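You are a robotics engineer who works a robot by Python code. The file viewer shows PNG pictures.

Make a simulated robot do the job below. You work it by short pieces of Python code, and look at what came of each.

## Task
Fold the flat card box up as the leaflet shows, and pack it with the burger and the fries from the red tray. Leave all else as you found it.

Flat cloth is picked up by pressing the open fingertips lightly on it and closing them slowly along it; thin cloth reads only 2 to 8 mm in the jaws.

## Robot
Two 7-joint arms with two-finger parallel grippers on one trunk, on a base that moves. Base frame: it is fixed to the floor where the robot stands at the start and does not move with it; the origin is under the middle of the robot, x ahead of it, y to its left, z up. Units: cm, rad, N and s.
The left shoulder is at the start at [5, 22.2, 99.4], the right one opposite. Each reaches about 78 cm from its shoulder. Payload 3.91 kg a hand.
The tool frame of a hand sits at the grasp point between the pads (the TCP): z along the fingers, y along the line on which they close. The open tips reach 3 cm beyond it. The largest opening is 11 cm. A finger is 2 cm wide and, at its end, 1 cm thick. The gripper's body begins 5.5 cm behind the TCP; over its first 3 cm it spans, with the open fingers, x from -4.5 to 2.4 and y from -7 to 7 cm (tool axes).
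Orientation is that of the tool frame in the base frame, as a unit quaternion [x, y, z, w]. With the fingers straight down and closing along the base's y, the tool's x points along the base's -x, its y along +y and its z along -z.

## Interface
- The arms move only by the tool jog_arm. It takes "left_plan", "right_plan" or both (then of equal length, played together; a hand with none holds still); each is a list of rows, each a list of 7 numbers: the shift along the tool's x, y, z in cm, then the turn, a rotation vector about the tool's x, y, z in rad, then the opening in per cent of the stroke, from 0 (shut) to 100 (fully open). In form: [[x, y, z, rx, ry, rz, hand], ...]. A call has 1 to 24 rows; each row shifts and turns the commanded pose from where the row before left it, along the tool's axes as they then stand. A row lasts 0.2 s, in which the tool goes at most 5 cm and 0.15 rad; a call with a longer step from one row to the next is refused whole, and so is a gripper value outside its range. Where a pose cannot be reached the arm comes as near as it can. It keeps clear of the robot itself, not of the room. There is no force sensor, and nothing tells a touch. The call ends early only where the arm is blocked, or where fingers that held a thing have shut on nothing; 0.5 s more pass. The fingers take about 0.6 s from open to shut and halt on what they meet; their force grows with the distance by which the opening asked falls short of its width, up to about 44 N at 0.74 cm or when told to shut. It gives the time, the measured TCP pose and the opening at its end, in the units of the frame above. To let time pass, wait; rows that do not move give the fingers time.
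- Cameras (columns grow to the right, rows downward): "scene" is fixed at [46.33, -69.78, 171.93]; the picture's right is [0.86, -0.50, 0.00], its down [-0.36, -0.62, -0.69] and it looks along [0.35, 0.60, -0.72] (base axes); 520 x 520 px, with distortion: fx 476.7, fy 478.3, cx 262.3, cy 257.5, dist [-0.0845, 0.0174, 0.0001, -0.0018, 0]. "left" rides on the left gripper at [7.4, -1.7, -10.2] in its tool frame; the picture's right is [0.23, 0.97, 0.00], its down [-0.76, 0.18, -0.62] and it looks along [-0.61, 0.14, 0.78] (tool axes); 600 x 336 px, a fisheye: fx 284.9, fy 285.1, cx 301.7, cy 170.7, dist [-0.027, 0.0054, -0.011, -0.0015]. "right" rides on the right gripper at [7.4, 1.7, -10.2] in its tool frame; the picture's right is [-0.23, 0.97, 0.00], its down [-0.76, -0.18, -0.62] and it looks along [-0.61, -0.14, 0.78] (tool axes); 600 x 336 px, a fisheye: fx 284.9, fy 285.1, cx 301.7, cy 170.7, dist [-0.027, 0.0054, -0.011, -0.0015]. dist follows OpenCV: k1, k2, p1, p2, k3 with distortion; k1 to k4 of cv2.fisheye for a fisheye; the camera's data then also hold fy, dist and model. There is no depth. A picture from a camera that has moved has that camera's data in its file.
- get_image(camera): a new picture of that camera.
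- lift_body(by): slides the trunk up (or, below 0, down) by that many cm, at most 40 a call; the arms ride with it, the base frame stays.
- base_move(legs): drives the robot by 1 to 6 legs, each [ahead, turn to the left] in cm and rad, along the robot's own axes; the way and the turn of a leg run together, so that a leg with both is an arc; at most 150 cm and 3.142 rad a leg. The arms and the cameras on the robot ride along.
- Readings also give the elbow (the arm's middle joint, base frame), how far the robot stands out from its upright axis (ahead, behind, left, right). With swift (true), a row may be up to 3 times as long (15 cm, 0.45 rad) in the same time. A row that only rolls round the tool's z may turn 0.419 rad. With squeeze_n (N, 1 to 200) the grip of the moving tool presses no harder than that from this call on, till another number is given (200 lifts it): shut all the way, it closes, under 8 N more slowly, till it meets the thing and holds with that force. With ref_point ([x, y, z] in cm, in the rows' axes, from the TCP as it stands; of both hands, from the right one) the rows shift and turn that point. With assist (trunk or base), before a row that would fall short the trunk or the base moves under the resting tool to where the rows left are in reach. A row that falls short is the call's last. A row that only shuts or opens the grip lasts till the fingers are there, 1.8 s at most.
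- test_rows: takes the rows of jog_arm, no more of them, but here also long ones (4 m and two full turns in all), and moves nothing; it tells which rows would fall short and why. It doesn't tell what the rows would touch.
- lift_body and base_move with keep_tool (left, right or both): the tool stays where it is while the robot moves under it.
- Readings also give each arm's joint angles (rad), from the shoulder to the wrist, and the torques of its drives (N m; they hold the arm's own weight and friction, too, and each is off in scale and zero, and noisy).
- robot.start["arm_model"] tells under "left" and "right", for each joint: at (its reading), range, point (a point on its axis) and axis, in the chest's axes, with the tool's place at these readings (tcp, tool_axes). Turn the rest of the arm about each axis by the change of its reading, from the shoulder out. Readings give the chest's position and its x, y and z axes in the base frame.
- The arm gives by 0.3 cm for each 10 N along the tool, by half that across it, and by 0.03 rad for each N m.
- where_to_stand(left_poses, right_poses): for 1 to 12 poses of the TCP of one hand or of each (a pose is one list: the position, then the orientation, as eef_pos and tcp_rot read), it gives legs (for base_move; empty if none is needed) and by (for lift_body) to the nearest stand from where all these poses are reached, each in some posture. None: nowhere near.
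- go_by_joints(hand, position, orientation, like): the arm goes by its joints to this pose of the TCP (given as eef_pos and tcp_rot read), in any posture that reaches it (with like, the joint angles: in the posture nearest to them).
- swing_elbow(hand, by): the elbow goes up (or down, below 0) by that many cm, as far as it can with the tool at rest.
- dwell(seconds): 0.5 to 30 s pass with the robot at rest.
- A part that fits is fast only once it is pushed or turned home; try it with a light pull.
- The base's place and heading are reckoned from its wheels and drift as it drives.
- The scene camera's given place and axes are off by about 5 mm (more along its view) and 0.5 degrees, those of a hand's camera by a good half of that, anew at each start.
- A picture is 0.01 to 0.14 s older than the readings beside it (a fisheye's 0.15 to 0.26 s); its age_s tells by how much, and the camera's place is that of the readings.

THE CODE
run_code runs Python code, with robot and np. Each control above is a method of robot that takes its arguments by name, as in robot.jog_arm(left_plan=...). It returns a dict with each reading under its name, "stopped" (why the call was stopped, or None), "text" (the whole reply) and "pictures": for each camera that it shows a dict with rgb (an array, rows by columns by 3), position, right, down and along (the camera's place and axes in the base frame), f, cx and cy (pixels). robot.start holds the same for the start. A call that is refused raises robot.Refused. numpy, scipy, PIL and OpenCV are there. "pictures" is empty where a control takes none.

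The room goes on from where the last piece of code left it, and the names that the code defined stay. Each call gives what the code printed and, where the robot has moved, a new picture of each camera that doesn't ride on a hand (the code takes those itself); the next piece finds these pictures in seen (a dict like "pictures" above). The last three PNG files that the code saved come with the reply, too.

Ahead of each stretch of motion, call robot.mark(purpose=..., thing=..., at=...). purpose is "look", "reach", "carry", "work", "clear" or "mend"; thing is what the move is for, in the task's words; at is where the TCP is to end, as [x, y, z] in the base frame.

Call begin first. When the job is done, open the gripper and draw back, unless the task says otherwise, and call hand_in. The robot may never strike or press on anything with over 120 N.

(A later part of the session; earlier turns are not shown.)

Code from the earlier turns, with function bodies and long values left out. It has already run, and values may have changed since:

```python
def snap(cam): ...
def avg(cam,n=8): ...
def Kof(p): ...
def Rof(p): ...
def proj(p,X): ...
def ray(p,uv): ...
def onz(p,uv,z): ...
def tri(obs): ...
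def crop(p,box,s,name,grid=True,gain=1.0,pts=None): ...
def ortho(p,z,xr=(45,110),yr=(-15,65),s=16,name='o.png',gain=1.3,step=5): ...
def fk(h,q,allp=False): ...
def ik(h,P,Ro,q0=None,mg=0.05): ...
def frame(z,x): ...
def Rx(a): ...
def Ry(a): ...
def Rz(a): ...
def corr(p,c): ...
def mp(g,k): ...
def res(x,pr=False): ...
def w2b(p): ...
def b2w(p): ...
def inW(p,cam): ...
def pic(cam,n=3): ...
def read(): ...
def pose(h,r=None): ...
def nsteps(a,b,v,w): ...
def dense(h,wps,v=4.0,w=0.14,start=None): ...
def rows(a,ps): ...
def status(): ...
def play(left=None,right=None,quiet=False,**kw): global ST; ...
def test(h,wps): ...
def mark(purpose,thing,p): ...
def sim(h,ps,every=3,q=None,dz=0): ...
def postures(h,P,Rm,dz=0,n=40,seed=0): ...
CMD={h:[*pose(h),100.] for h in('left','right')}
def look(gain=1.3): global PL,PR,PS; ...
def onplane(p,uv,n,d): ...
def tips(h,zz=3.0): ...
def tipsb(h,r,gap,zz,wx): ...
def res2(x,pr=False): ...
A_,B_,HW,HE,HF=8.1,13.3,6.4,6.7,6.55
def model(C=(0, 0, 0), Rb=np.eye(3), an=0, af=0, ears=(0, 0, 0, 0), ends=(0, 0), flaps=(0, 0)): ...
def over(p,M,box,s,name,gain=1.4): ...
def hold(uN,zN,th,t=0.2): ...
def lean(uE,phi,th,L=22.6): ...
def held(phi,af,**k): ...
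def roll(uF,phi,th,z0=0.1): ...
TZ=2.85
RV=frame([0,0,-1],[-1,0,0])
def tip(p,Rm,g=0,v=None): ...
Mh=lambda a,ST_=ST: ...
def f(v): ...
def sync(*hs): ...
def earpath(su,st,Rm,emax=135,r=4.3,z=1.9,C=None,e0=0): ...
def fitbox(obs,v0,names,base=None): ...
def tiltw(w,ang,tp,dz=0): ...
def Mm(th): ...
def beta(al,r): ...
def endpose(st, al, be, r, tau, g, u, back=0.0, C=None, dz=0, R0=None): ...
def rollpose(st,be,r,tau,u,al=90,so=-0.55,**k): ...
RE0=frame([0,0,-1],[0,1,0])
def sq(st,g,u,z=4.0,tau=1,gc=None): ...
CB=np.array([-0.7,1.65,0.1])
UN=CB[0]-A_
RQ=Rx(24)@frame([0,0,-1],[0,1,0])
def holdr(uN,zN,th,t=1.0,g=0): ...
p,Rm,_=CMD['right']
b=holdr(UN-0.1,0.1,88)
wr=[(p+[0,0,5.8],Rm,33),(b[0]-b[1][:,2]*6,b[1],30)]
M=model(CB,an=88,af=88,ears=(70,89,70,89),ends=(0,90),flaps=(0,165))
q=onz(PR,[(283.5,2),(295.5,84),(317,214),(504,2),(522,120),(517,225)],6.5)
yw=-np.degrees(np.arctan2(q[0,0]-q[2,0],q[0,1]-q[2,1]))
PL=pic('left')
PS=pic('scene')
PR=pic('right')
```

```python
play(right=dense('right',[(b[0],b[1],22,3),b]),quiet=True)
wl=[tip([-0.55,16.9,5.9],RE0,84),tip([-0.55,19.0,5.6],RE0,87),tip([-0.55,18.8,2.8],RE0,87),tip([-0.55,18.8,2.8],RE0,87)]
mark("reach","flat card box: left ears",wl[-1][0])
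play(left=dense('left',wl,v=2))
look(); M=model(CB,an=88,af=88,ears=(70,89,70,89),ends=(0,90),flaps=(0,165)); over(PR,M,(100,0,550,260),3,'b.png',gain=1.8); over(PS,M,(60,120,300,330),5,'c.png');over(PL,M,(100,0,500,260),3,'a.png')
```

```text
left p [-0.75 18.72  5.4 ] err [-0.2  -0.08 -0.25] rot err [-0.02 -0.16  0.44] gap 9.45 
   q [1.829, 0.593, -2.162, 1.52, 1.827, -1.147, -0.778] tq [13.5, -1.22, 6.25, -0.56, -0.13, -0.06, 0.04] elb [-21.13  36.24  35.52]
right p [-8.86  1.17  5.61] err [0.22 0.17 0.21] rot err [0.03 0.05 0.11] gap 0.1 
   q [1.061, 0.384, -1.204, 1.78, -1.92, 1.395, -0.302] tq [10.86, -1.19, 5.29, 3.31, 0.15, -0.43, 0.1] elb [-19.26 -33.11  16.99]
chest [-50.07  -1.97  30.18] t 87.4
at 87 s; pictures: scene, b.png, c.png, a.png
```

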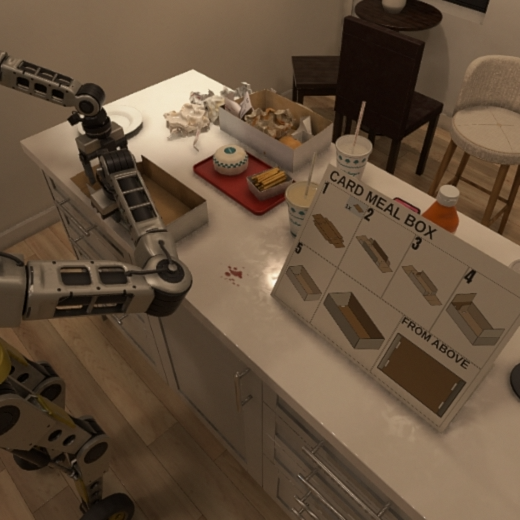

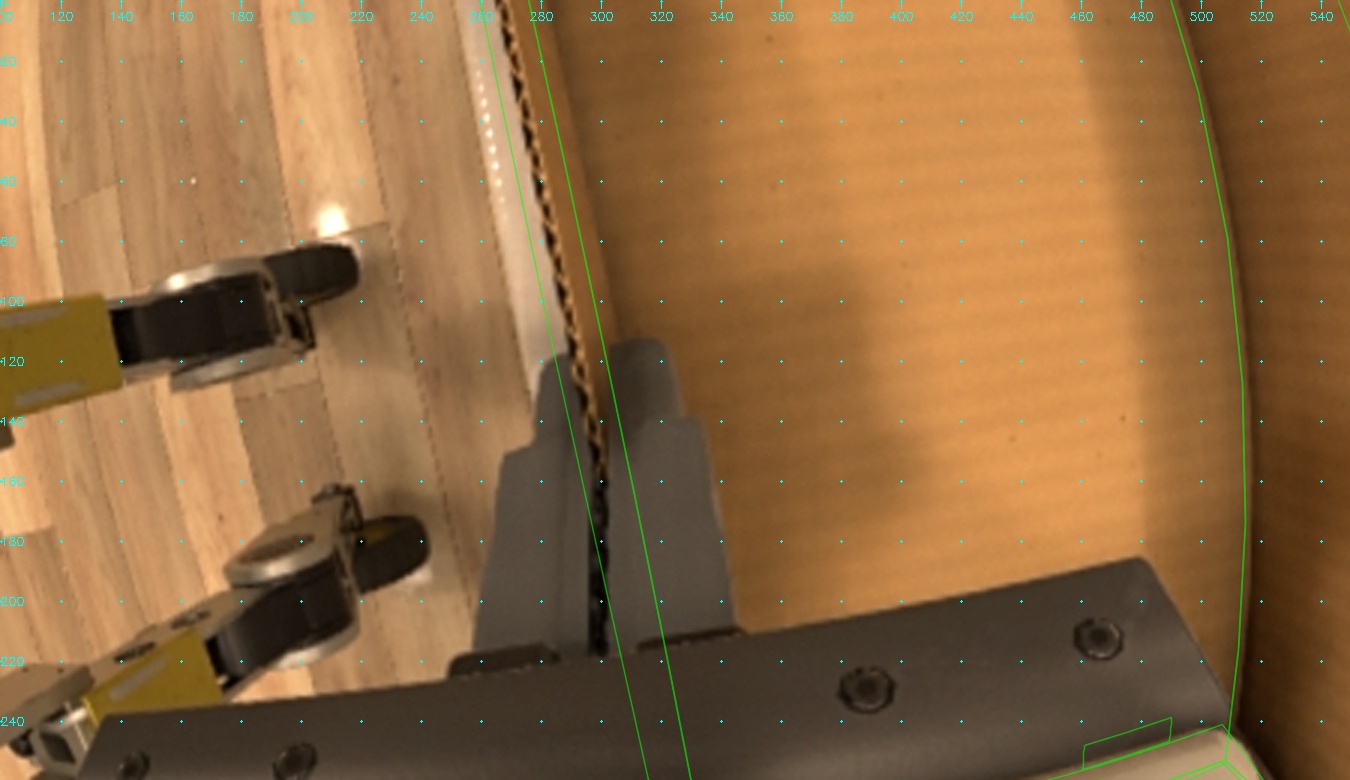

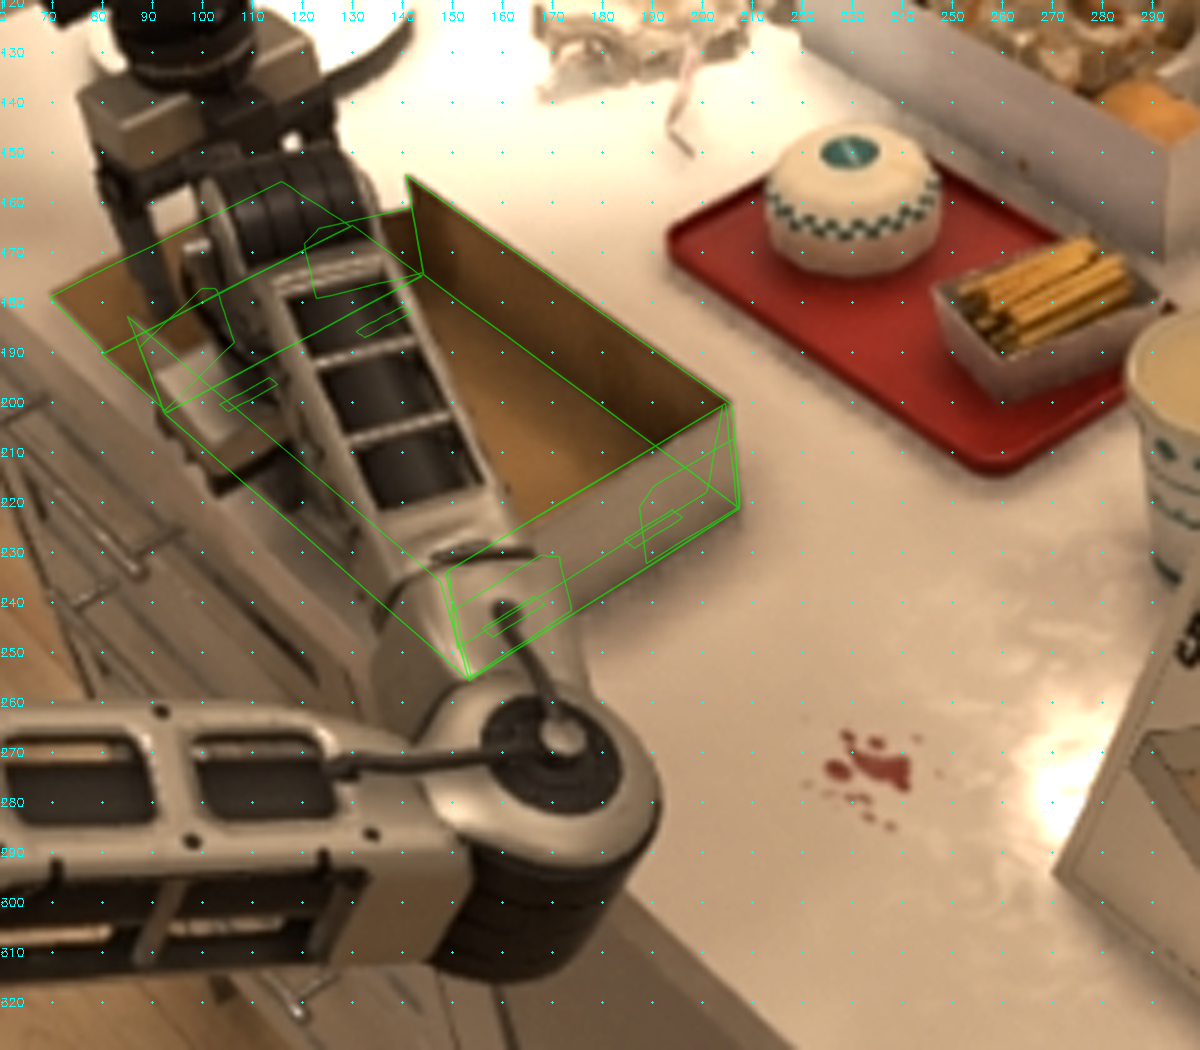

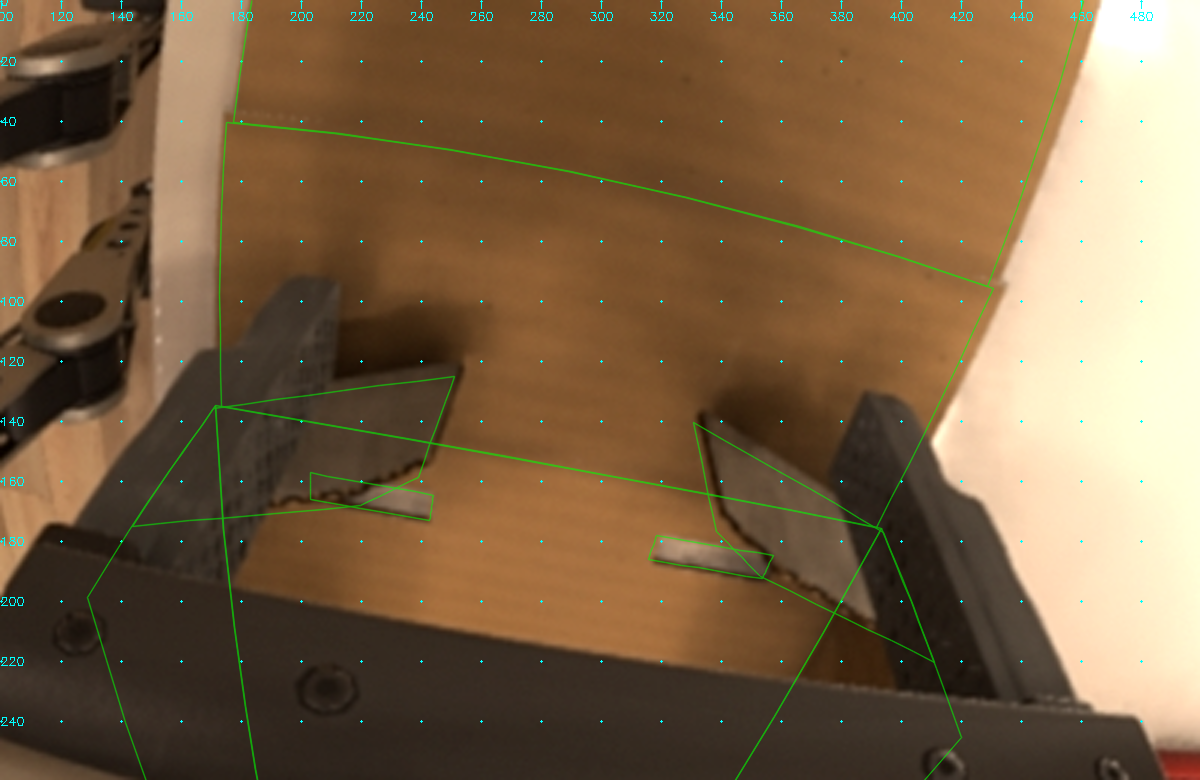

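```python
CB=np.array([-0.6,1.72,0.1])
wl=[tip([-0.45,16.5,2.9],RE0,87),tip([-0.45,12.5,2.9],RE0,87,1.4)]
mark("work","flat card box: left ears",wl[-1][0])
play(left=dense('left',wl))
PLa=pic('left',1)
RSL=Rx(-47)@RV
Rmid=Rx(-12)@Rz(20)@RE0
wl=[tip([-0.5,18.5,3.5],RE0,87,3),tip([-1,23,7],Rmid,50),tip([-3,31,6.5],Rx(-40)@RV,0),tip([-3,30.6,1.7],RSL,0)]
test('left',wl+[tip([-3,28,1.5],RSL),tuple(endpose(1,54,12,5,46,0,-3)),tuple(rollpose(1,87,4.3,25,-2)),sq(1,1.6,-1.5)])
over(PLa,model(CB,an=88,af=87,ears=(146,89,146,89)),(100,0,500,260),3,'a.png')
```

```text
left p [-0.6  12.29  5.63] err [-0.15 -0.21 -0.12] rot err [ 0.07 -0.09  0.44] gap 9.45 
   q [1.801, 0.438, -2.122, 1.478, 1.841, -1.15, -0.66] tq [14.39, -0.68, 6.15, -0.54, -0.23, 0.04, 0.05] elb [-18.52  31.85  35.57]
right p [-8.86  1.16  5.61] err [0.22 0.16 0.21] rot err [ 0.03  0.08 -0.05] gap 0.1 
   q [1.059, 0.384, -1.206, 1.78, -1.922, 1.393, -0.3] tq [9.94, -1.4, 5.38, 3.17, 0.11, -0.58, 0.04] elb [-19.26 -33.11  16.99]
chest [-50.02  -2.03  30.43] t 88.7
every row is in reach
at 89 s; pictures: scene, a.png
```

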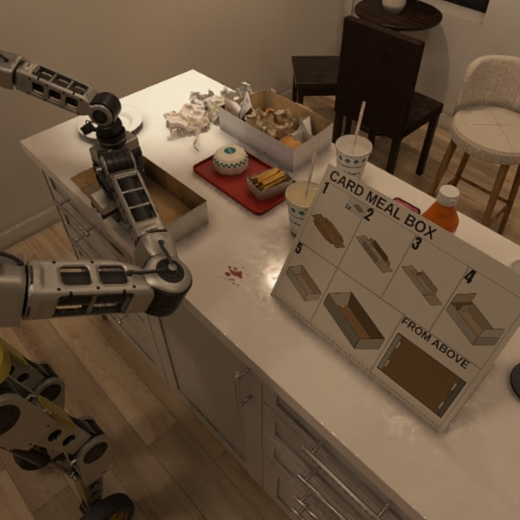

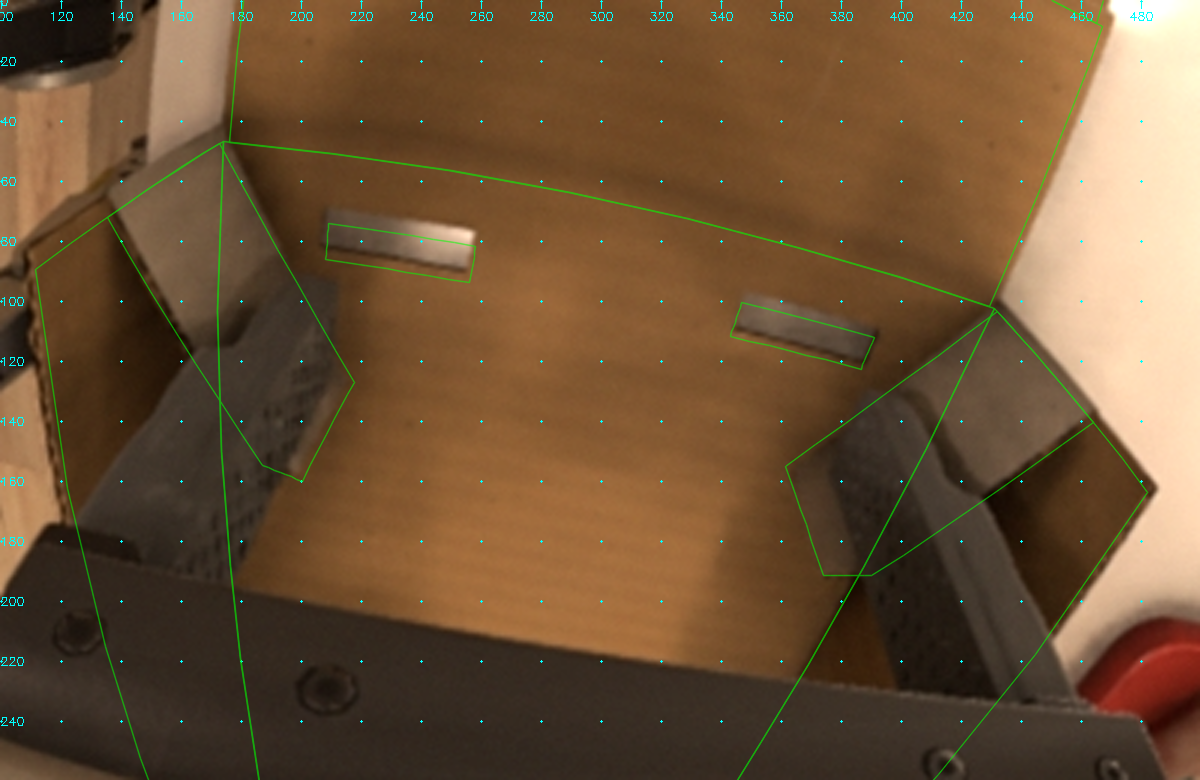

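```python
pl=dense('left',wl); pl.append(pl[-1])
up=dense('right',[holdr(UN-0.1,3.7,88)],v=1.0)
pr=[list(CMD['right'])]*(len(pl)-len(up)-1)+up
mark("reach","flat card box: left end wall",wl[-1][0])
play(left=pl,right=pr)
look(); M=model(CB+[0,0,3.6],an=88,af=87,ears=(75,89,75,89),ends=(0,90),flaps=(0,165)); over(PR,M,(100,0,550,260),3,'b.png',gain=1.8); over(PS,M,(20,80,260,290),5,'c.png');over(PL,M,(50,0,450,260),3,'a.png')
```

```text
left p [-3.45 32.63  3.5 ] err [-0.45 -0.05 -0.14] rot err [-0.31 -0.17  0.4 ] gap 0.0 
   q [1.429, 1.063, -1.859, 1.138, 2.56, -1.271, -0.274] tq [11.46, 1.1, 5.86, 0.63, 0.44, -0.12, 0.13] elb [-30.01  45.63  27.56]
right p [-8.72  1.27  9.23] err [0.36 0.27 0.23] rot err [0.02 0.01 0.26] gap 0.1 
   q [1.114, 0.372, -1.154, 1.798, -1.868, 1.466, -0.274] tq [10.91, -0.39, 5.63, 2.51, 0.16, -0.48, 0.07] elb [-18.31 -32.97  18.47]
chest [-50.11  -2.15  30.32] t 92.8
at 93 s; pictures: scene, b.png, c.png, a.png
```

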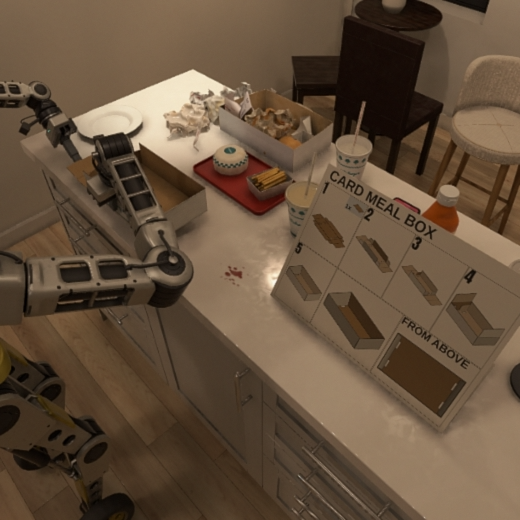

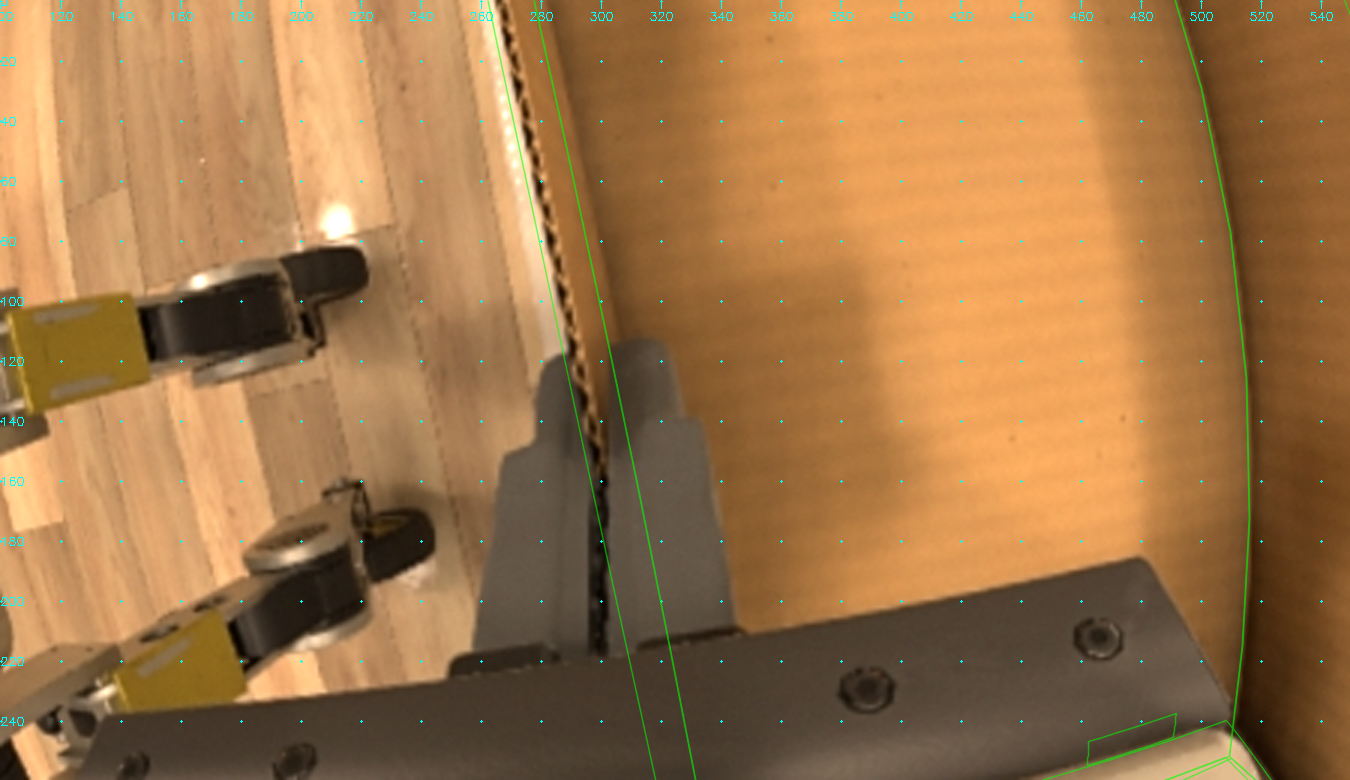

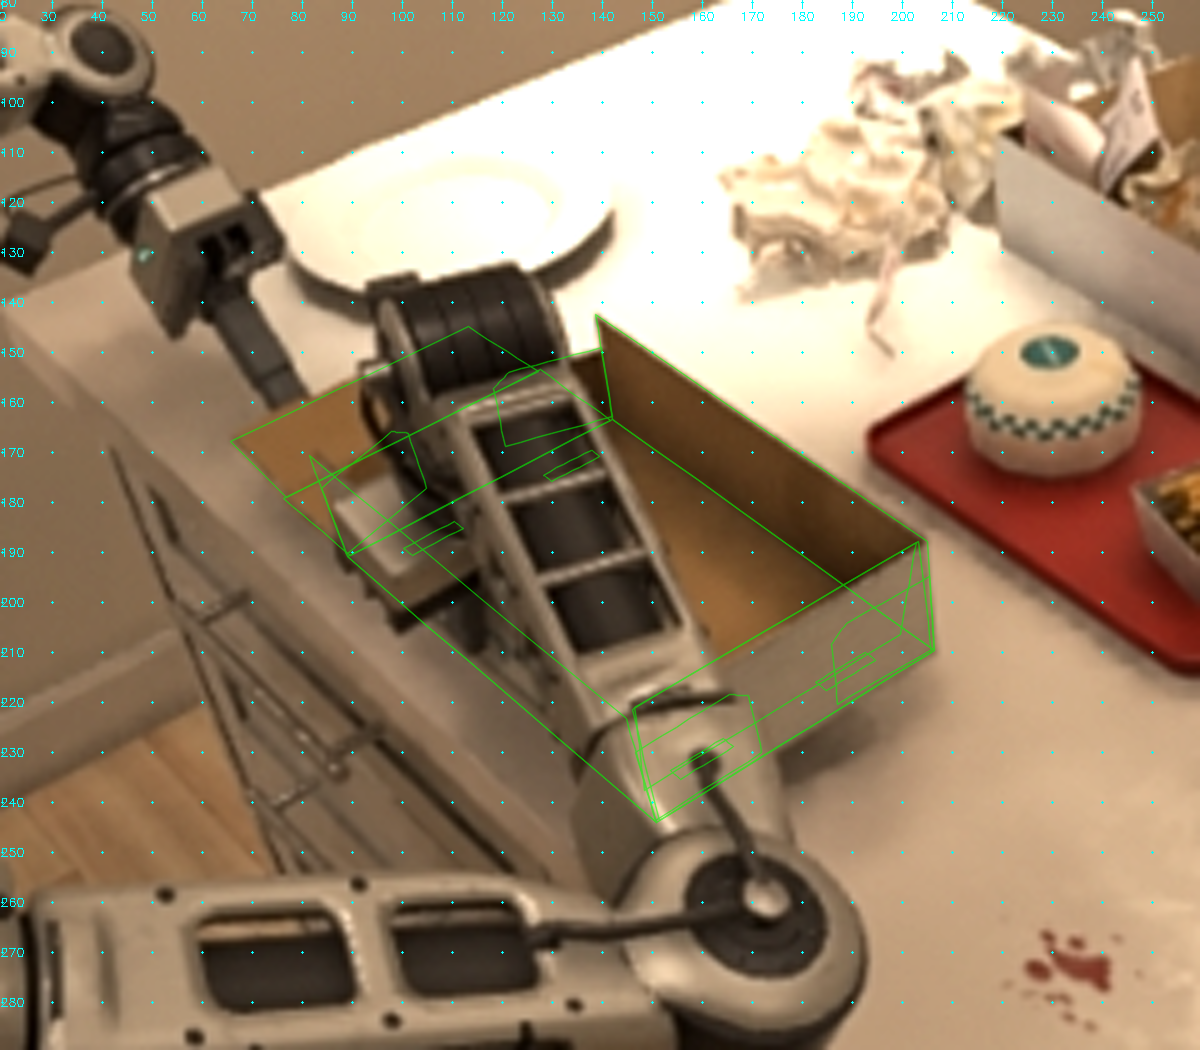

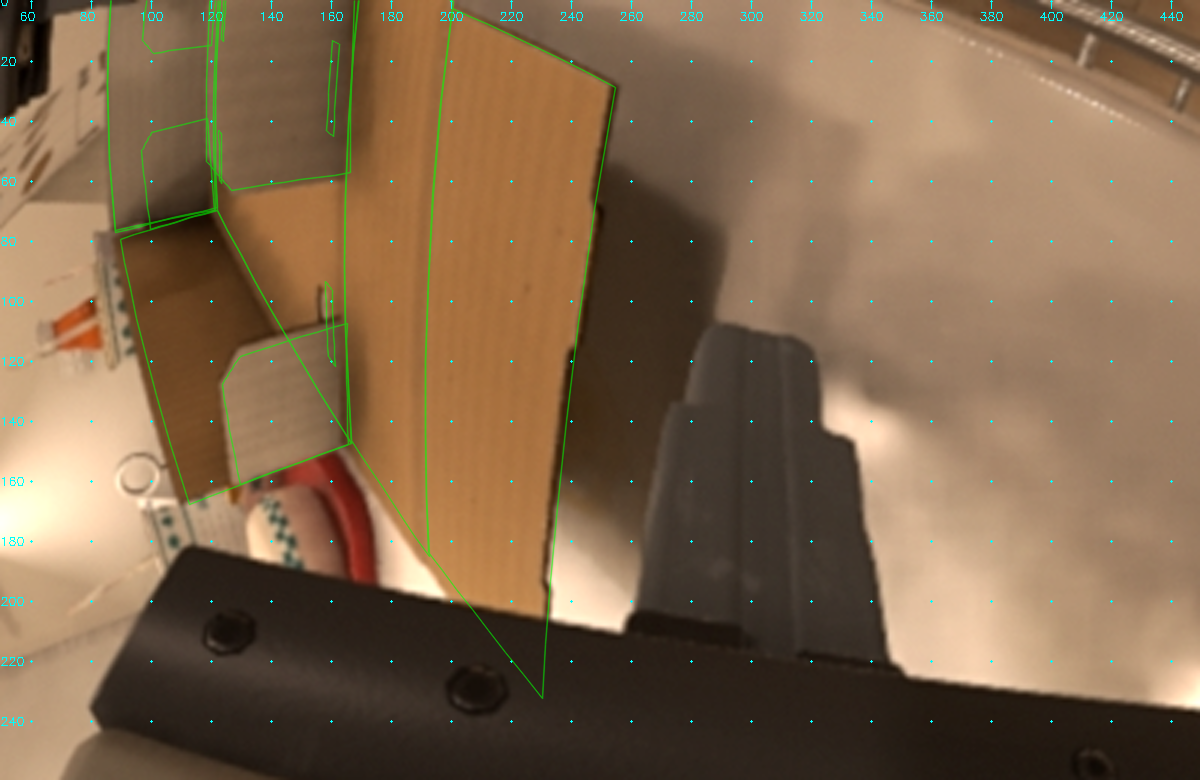

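```python
HE,HF=6.55,6.65
pl=[list(tip([-2.7,28.1,1.7],RSL))]; pr=[list(CMD['right'])]
for al,zn in ((4,2.9),(10,1.9),(16,0.9),(22,0.1)):
    pr.append(list(holdr(UN-0.1,zn,88))); pl.append(endpose(1,al,beta(al,6.6)*.6,6.7,47,0,-2.7,back=1.5,dz=(zn-0.1)))
pl.append(endpose(1,32,4,5.7,46,0,-2.7))
for p in pl: print(p[0]+p[1][:,2]*TZ)
mark("work","flat card box: left end wall",pl[-1][0])
play(left=pl,right=pr)
look(); M=model(CB,an=88,af=87,ears=(80,89,80,89),ends=(32,90),flaps=(4,165)); over(PS,M,(20,80,260,290),5,'c.png');over(PL,M,(50,0,450,260),3,'a.png')
```

```text
[-2.7 28.1  1.7]
[-2.7  27.82  2.06]
[-2.7  27.62  2.61]
[-2.7  27.27  3.05]
[-2.7  26.75  3.64]
[-2.7  25.56  5.69]
left p [-2.87 27.52  7.61] err [-0.17 -0.09 -0.06] rot err [-0.06 -0.06  0.16] gap 0.0 
   q [1.525, 1.077, -1.831, 1.346, 2.468, -1.189, -0.051] tq [11.67, 0.12, 7.11, 0.8, 0.77, -0.08, 0.09] elb [-30.31  46.01  29.3 ]
right p [-8.86  1.18  5.68] err [0.23 0.18 0.28] rot err [ 0.42 -0.78 -0.14] gap 0.1 
   q [1.051, 0.389, -1.196, 1.794, -1.936, 1.393, -0.298] tq [8.91, -0.4, 3.92, 2.99, 0.19, -0.25, 0.11] elb [-19.58 -33.36  16.93]
chest [-50.12  -2.13  30.32] t 94.6
at 95 s; pictures: scene, b.png, c.png, a.png
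```

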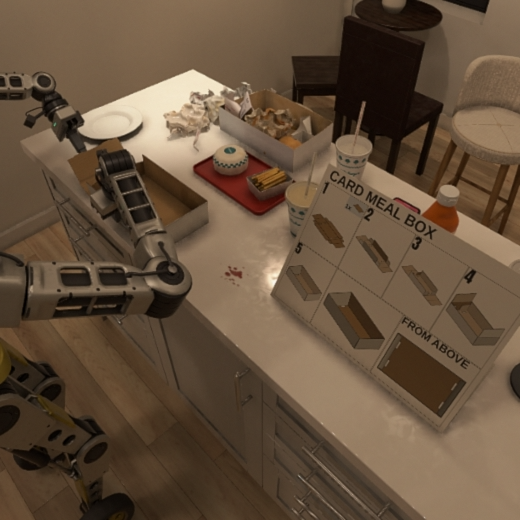

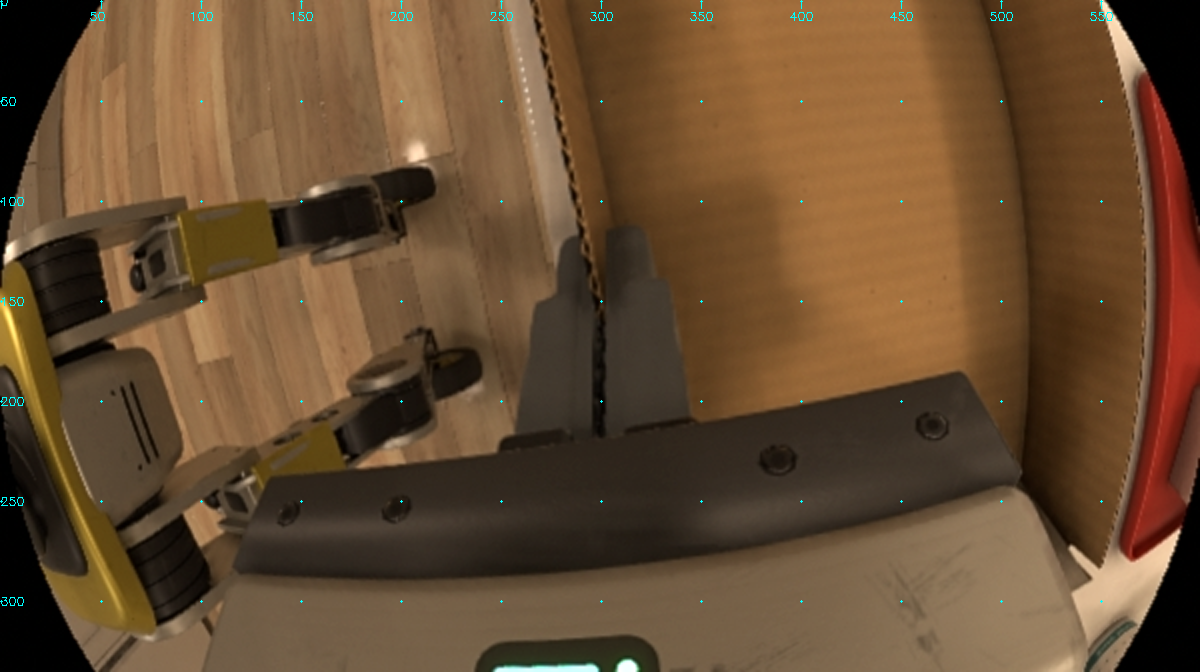

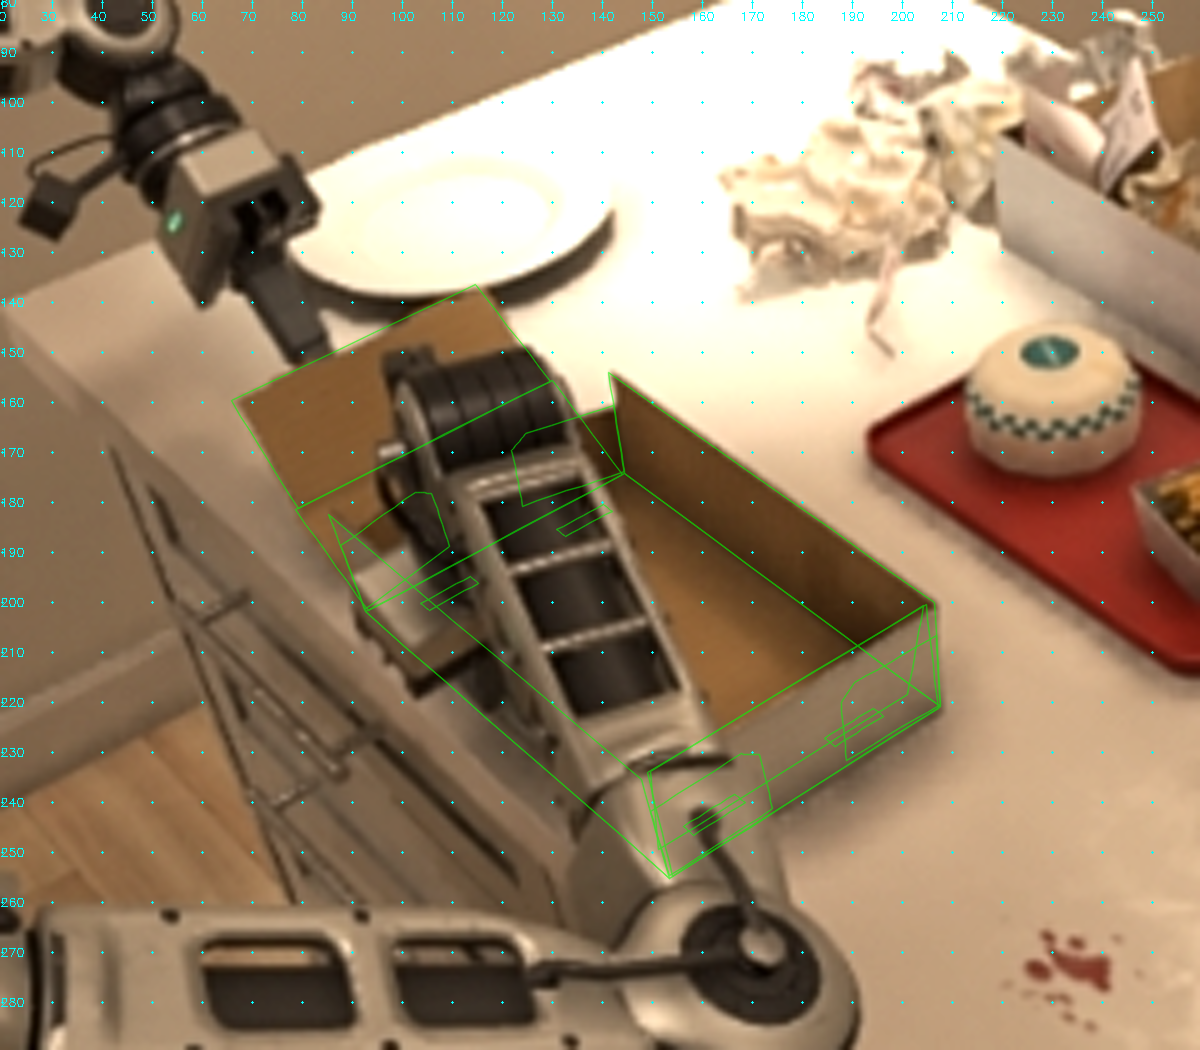

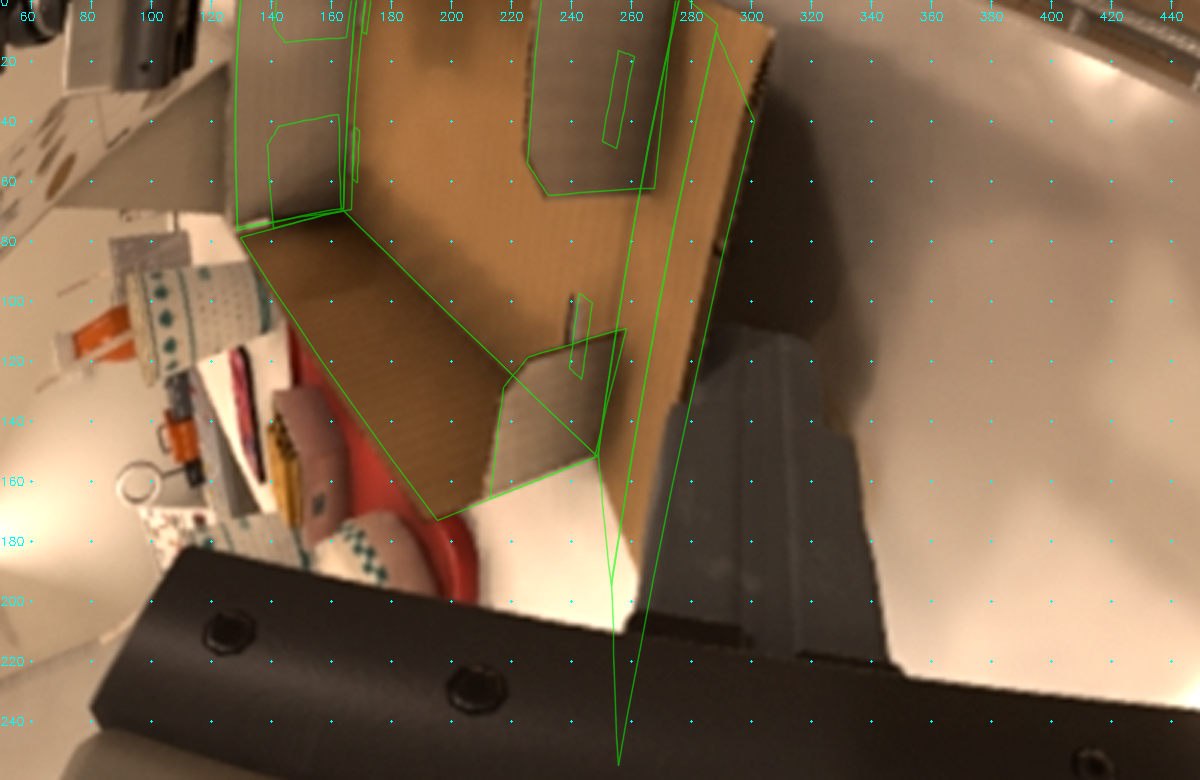

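```python
obs=[(PL,'pl',3,(307.5,9)),(PL,'pl',1,(262.5,191)),(PL,'floor',2,(249,152)),(PL,'enl',1,(269,63.5)),(PL,'efl',1,(257.5,109)),(PL,'f',2,(195,173)),(PS,'pl',3,(66,159.3)),(PS,'pl',2,(115,136.3)),(PL,'enl',2,(232,66))]
M=fitbox(obs,[-.6,1.7,22,25,80,80,87],['u','t','wl','pl','e0','e2','af'],dict(an=88,wr=90,pr=165,e1=89,e3=89))
over(PL,M,(180,0,360,220),6,'a.png',gain=1.8); print(M['pl'],M['enl'])
```

```text
{'u': -1.39, 't': 2.01, 'wl': 26.15, 'pl': 17.48, 'e0': 80.54, 'e2': 75.15, 'af': 80.31} rms 4.86
[[-9.19 21.19  2.99]
 [ 6.41 21.19  2.99]
 [ 6.07 26.01  7.58]
 [-8.85 26.01  7.58]] [[-9.49 15.31  0.25]
 [-3.68 16.28  0.45]
 [-3.8  16.28  4.  ]
 [-4.71 16.14  4.67]
 [-9.64 15.31  4.5 ]]
at 95 s; pictures: a.png
```

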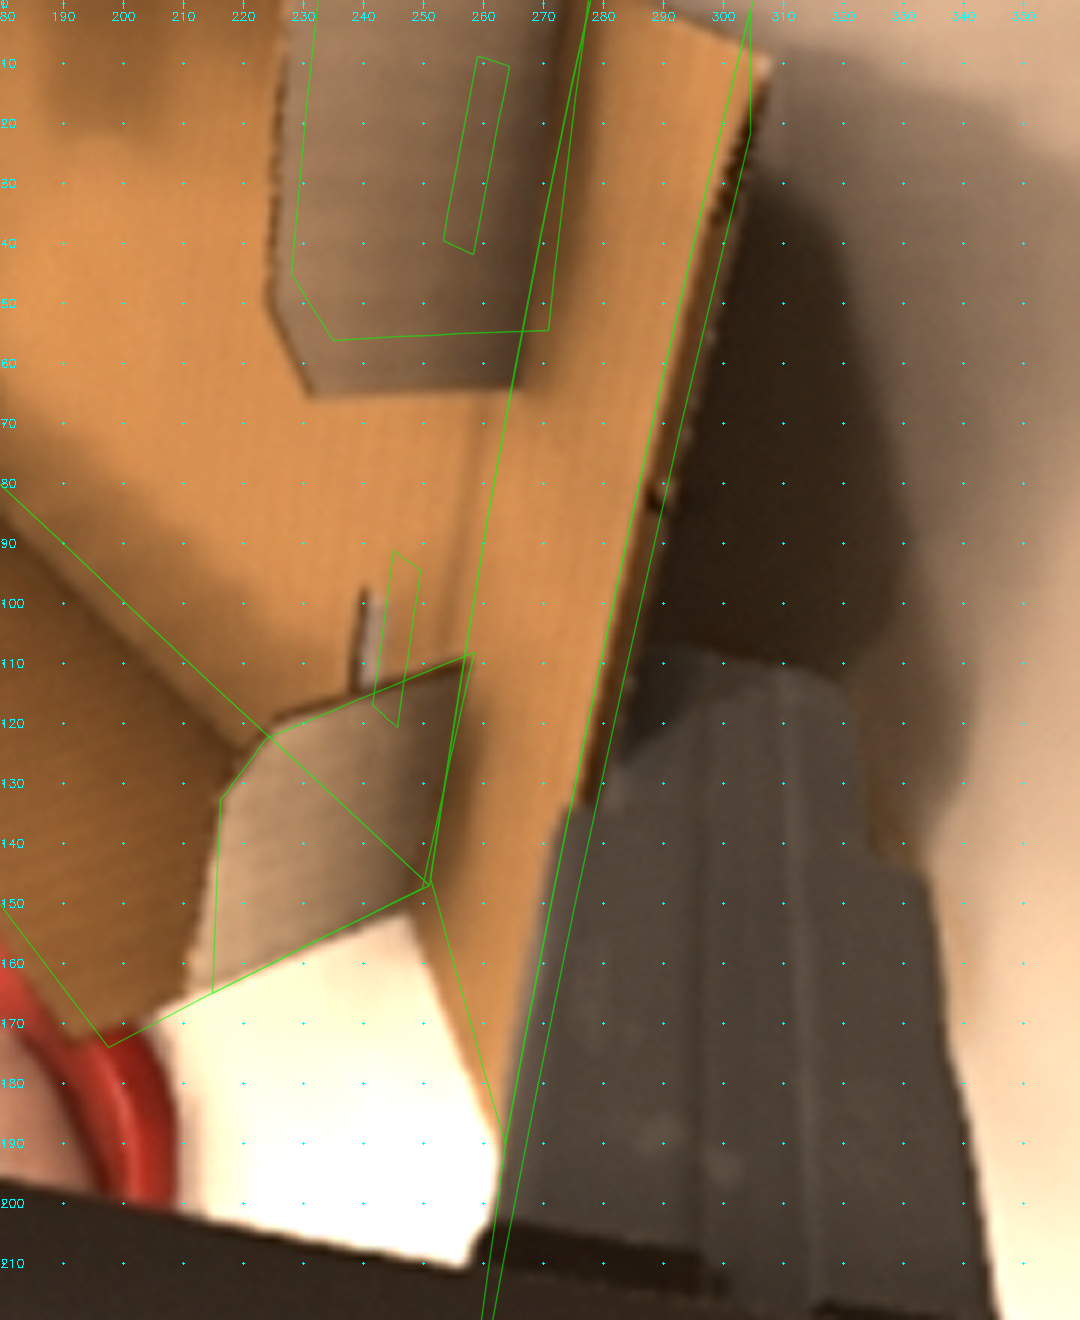

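```python
obs=[(PL,'wl',3,(307.5,9)),(PL,'pl',3,(299,37)),(PL,'wl',2,(262.5,191)),(PL,'floor',2,(247.5,152)),(PL,'enl',1,(266.5,64)),(PL,'efl',1,(257.5,109)),(PL,'f',2,(192,173)),(PS,'pl',3,(66,159.3)),(PS,'pl',2,(115,136.3)),(PL,'enl',2,(231,66))]
M=fitbox(obs,[-.6,1.7,22,25,80,80,87,0.1],['u','t','wl','pl','e0','e2','af','z'],dict(an=88,wr=90,pr=165,e1=89,e3=89))
print(M['pl'],M['enl'],M['efl'])
```

```text
{'u': -0.64, 't': 1.66, 'wl': 20.24, 'pl': 25.68, 'e0': 77.12, 'e2': 78.6, 'af': 87.59, 'z': 0.35} rms 1.23
[[-8.44 21.11  2.62]
 [ 7.16 21.11  2.62]
 [ 6.82 25.73  7.39]
 [-8.1  25.73  7.39]] [[-8.74 14.96  0.5 ]
 [-2.99 16.28  0.7 ]
 [-3.12 16.28  4.25]
 [-4.02 16.08  4.92]
 [-8.89 14.96  4.75]] [[ 7.47 14.96  0.5 ]
 [ 1.69 16.13  0.74]
 [ 1.84 16.13  4.29]
 [ 2.75 15.95  4.95]
 [ 7.65 14.96  4.75]]
at 95 s; pictures: none, as the robot has not moved
```

```python
wl=[tuple(endpose(1,36,14,5.25,46,0,-2.6))]
mark("work","flat card box: left end wall",wl[-1][0])
play(left=dense('left',wl,v=0.5))
look(); M=model(CB,an=88,af=87,ears=(84,89,84,89),ends=(36,90),flaps=(14,165)); over(PS,M,(20,80,260,290),5,'c.png');over(PL,M,(50,0,450,260),3,'a.png')
```

```text
left p [-2.98 26.19  8.62] err [-0.38 -0.03 -0.21] rot err [-0.06 -0.06  0.16] gap 0.0 
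   q [1.59, 1.072, -1.881, 1.395, 2.482, -1.162, -0.01] tq [11.93, -1.35, 7.23, 1.11, 0.8, -0.13, 0.08] elb [-29.98  45.93  29.75]
right p [-8.88  1.14  5.69] err [0.2  0.14 0.29] rot err [ 0.25 -0.83  0.18] gap 0.1 
   q [1.052, 0.389, -1.196, 1.796, -1.936, 1.396, -0.298] tq [8.83, -0.59, 3.92, 2.63, 0.26, -0.34, 0.2] elb [-19.59 -33.4   16.66]
chest [-50.11  -2.06  30.14] t 95.6
at 96 s; pictures: scene, b.png, c.png, a.png
```

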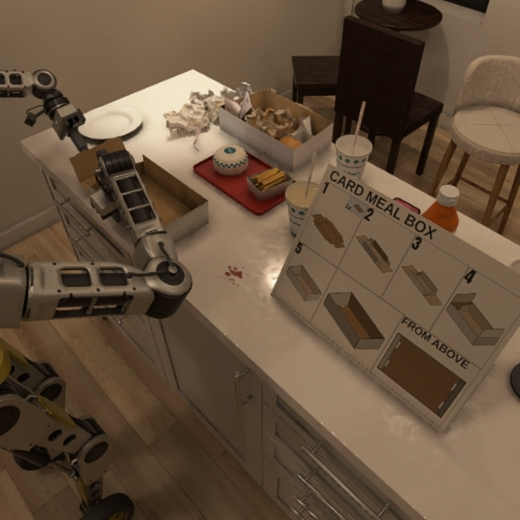

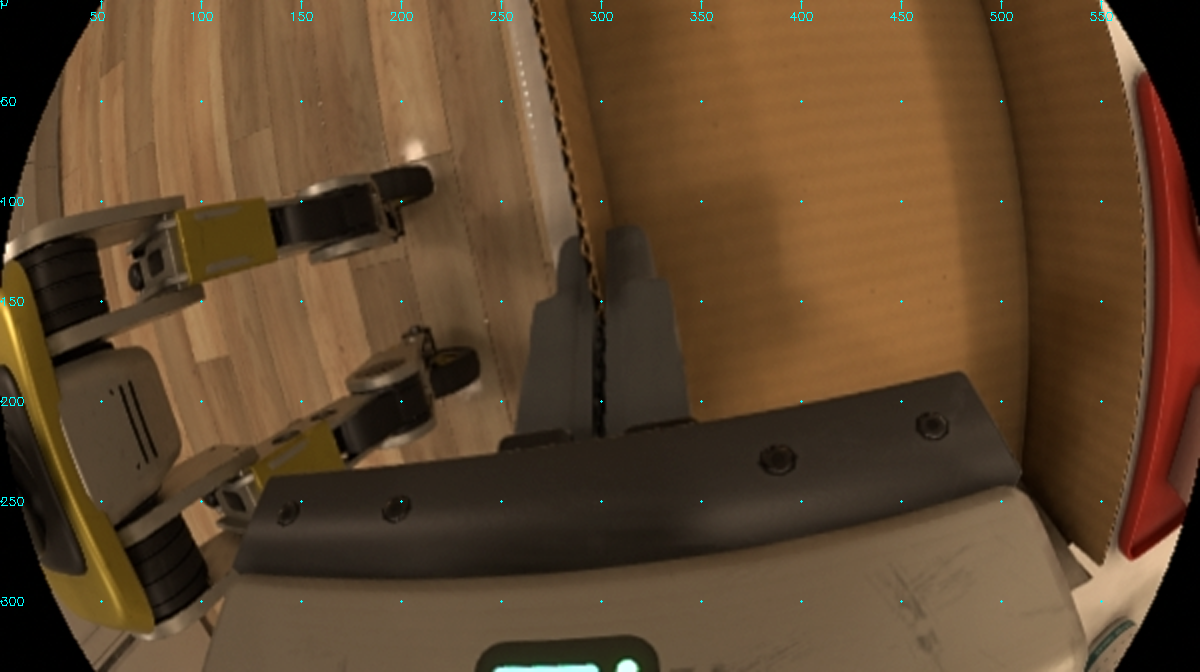

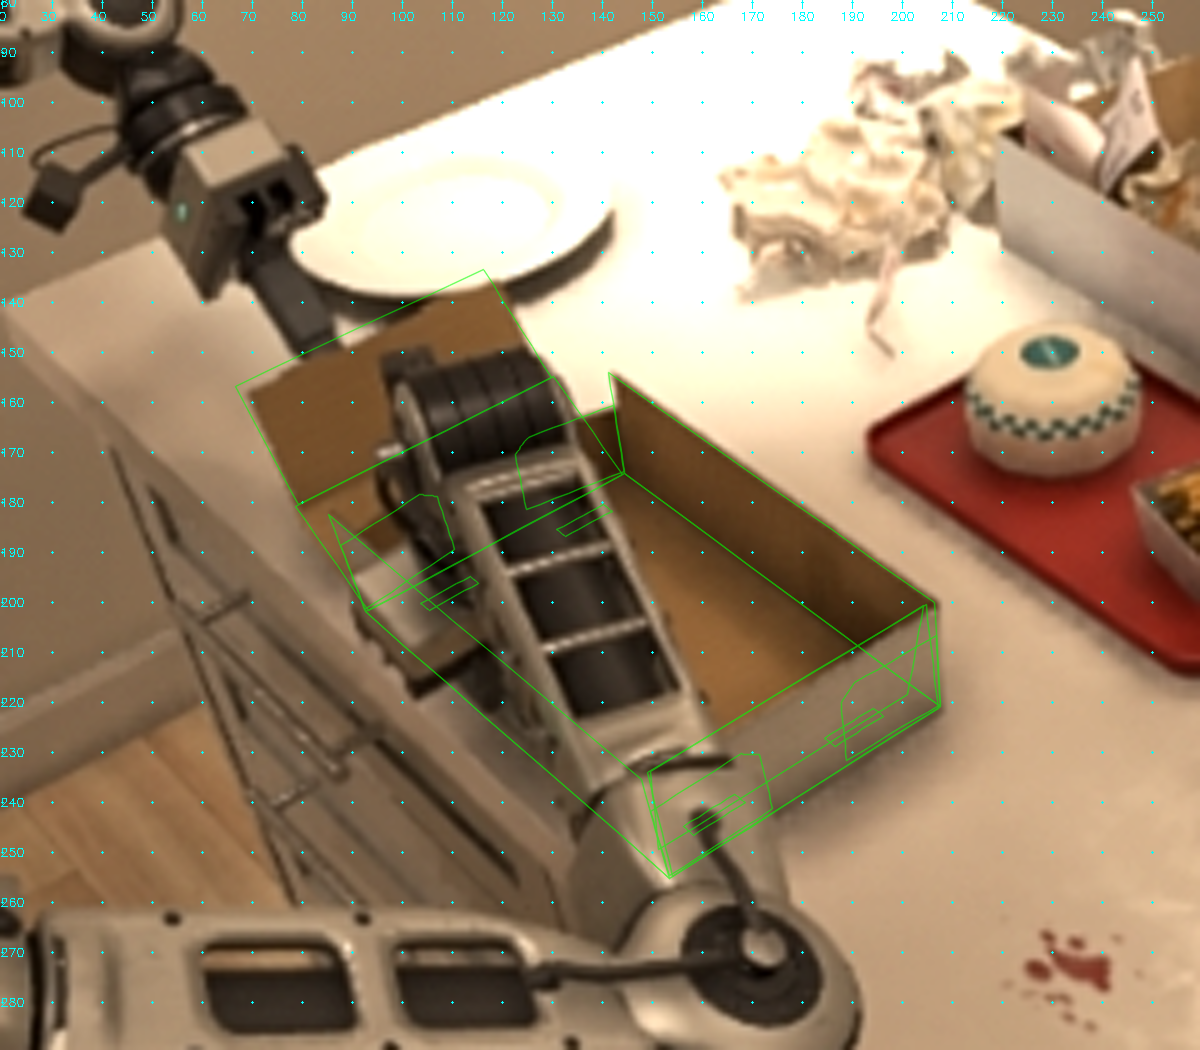

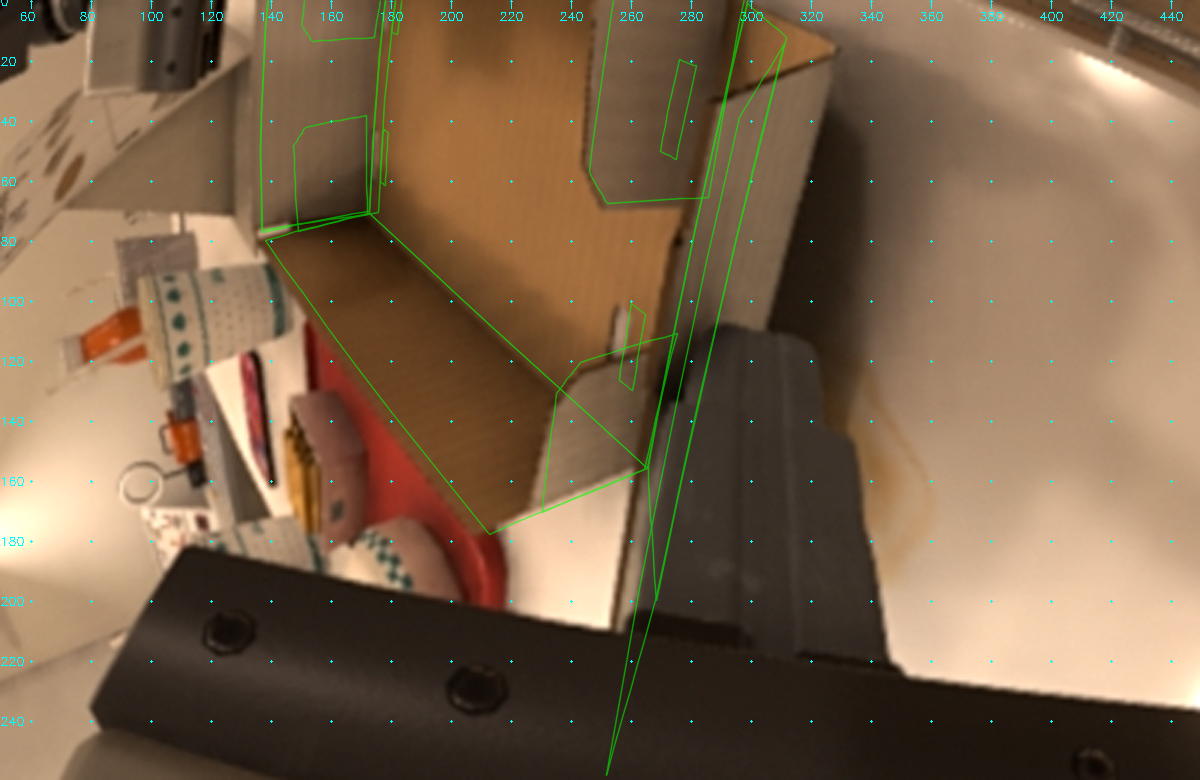

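```python
obs=[(PL,'wl',3,(329,15.5)),(PL,'pl',3,(286,33.5)),(PL,'f',2,(209,176)),(PS,'pl',3,(69,159.6)),(PS,'pl',2,(117.6,136.6)),(PL,'enl',2,(250,69)),(PL,'efl',3,(242,123)),(PL,'efl',2,(233.5,132))]
M=fitbox(obs,[-.6,1.7,22,25,80,80,87,0.1],['u','t','wl','pl','e0','e2','af','z'],dict(an=88,wr=90,pr=165,e1=89,e3=89))
print(M['pl'],M['enl'],M['efl']);over(PL,M,(180,0,360,220),6,'a.png',gain=1.8)
```

```text
{'u': -0.5, 't': 1.23, 'wl': 21.77, 'pl': 42.28, 'e0': 79.62, 'e2': 78.64, 'af': 86.58, 'z': 0.19} rms 4.51
[[-8.3  20.61  2.62]
 [ 7.3  20.61  2.62]
 [ 6.96 23.52  8.6 ]
 [-7.96 23.52  8.6 ]] [[-8.61 14.53  0.34]
 [-2.81 15.59  0.55]
 [-2.93 15.59  4.09]
 [-3.84 15.43  4.76]
 [-8.75 14.53  4.59]] [[ 7.61 14.53  0.34]
 [ 1.83 15.69  0.69]
 [ 2.05 15.69  4.23]
 [ 2.97 15.51  4.88]
 [ 7.86 14.53  4.59]]
at 96 s; pictures: a.png
```

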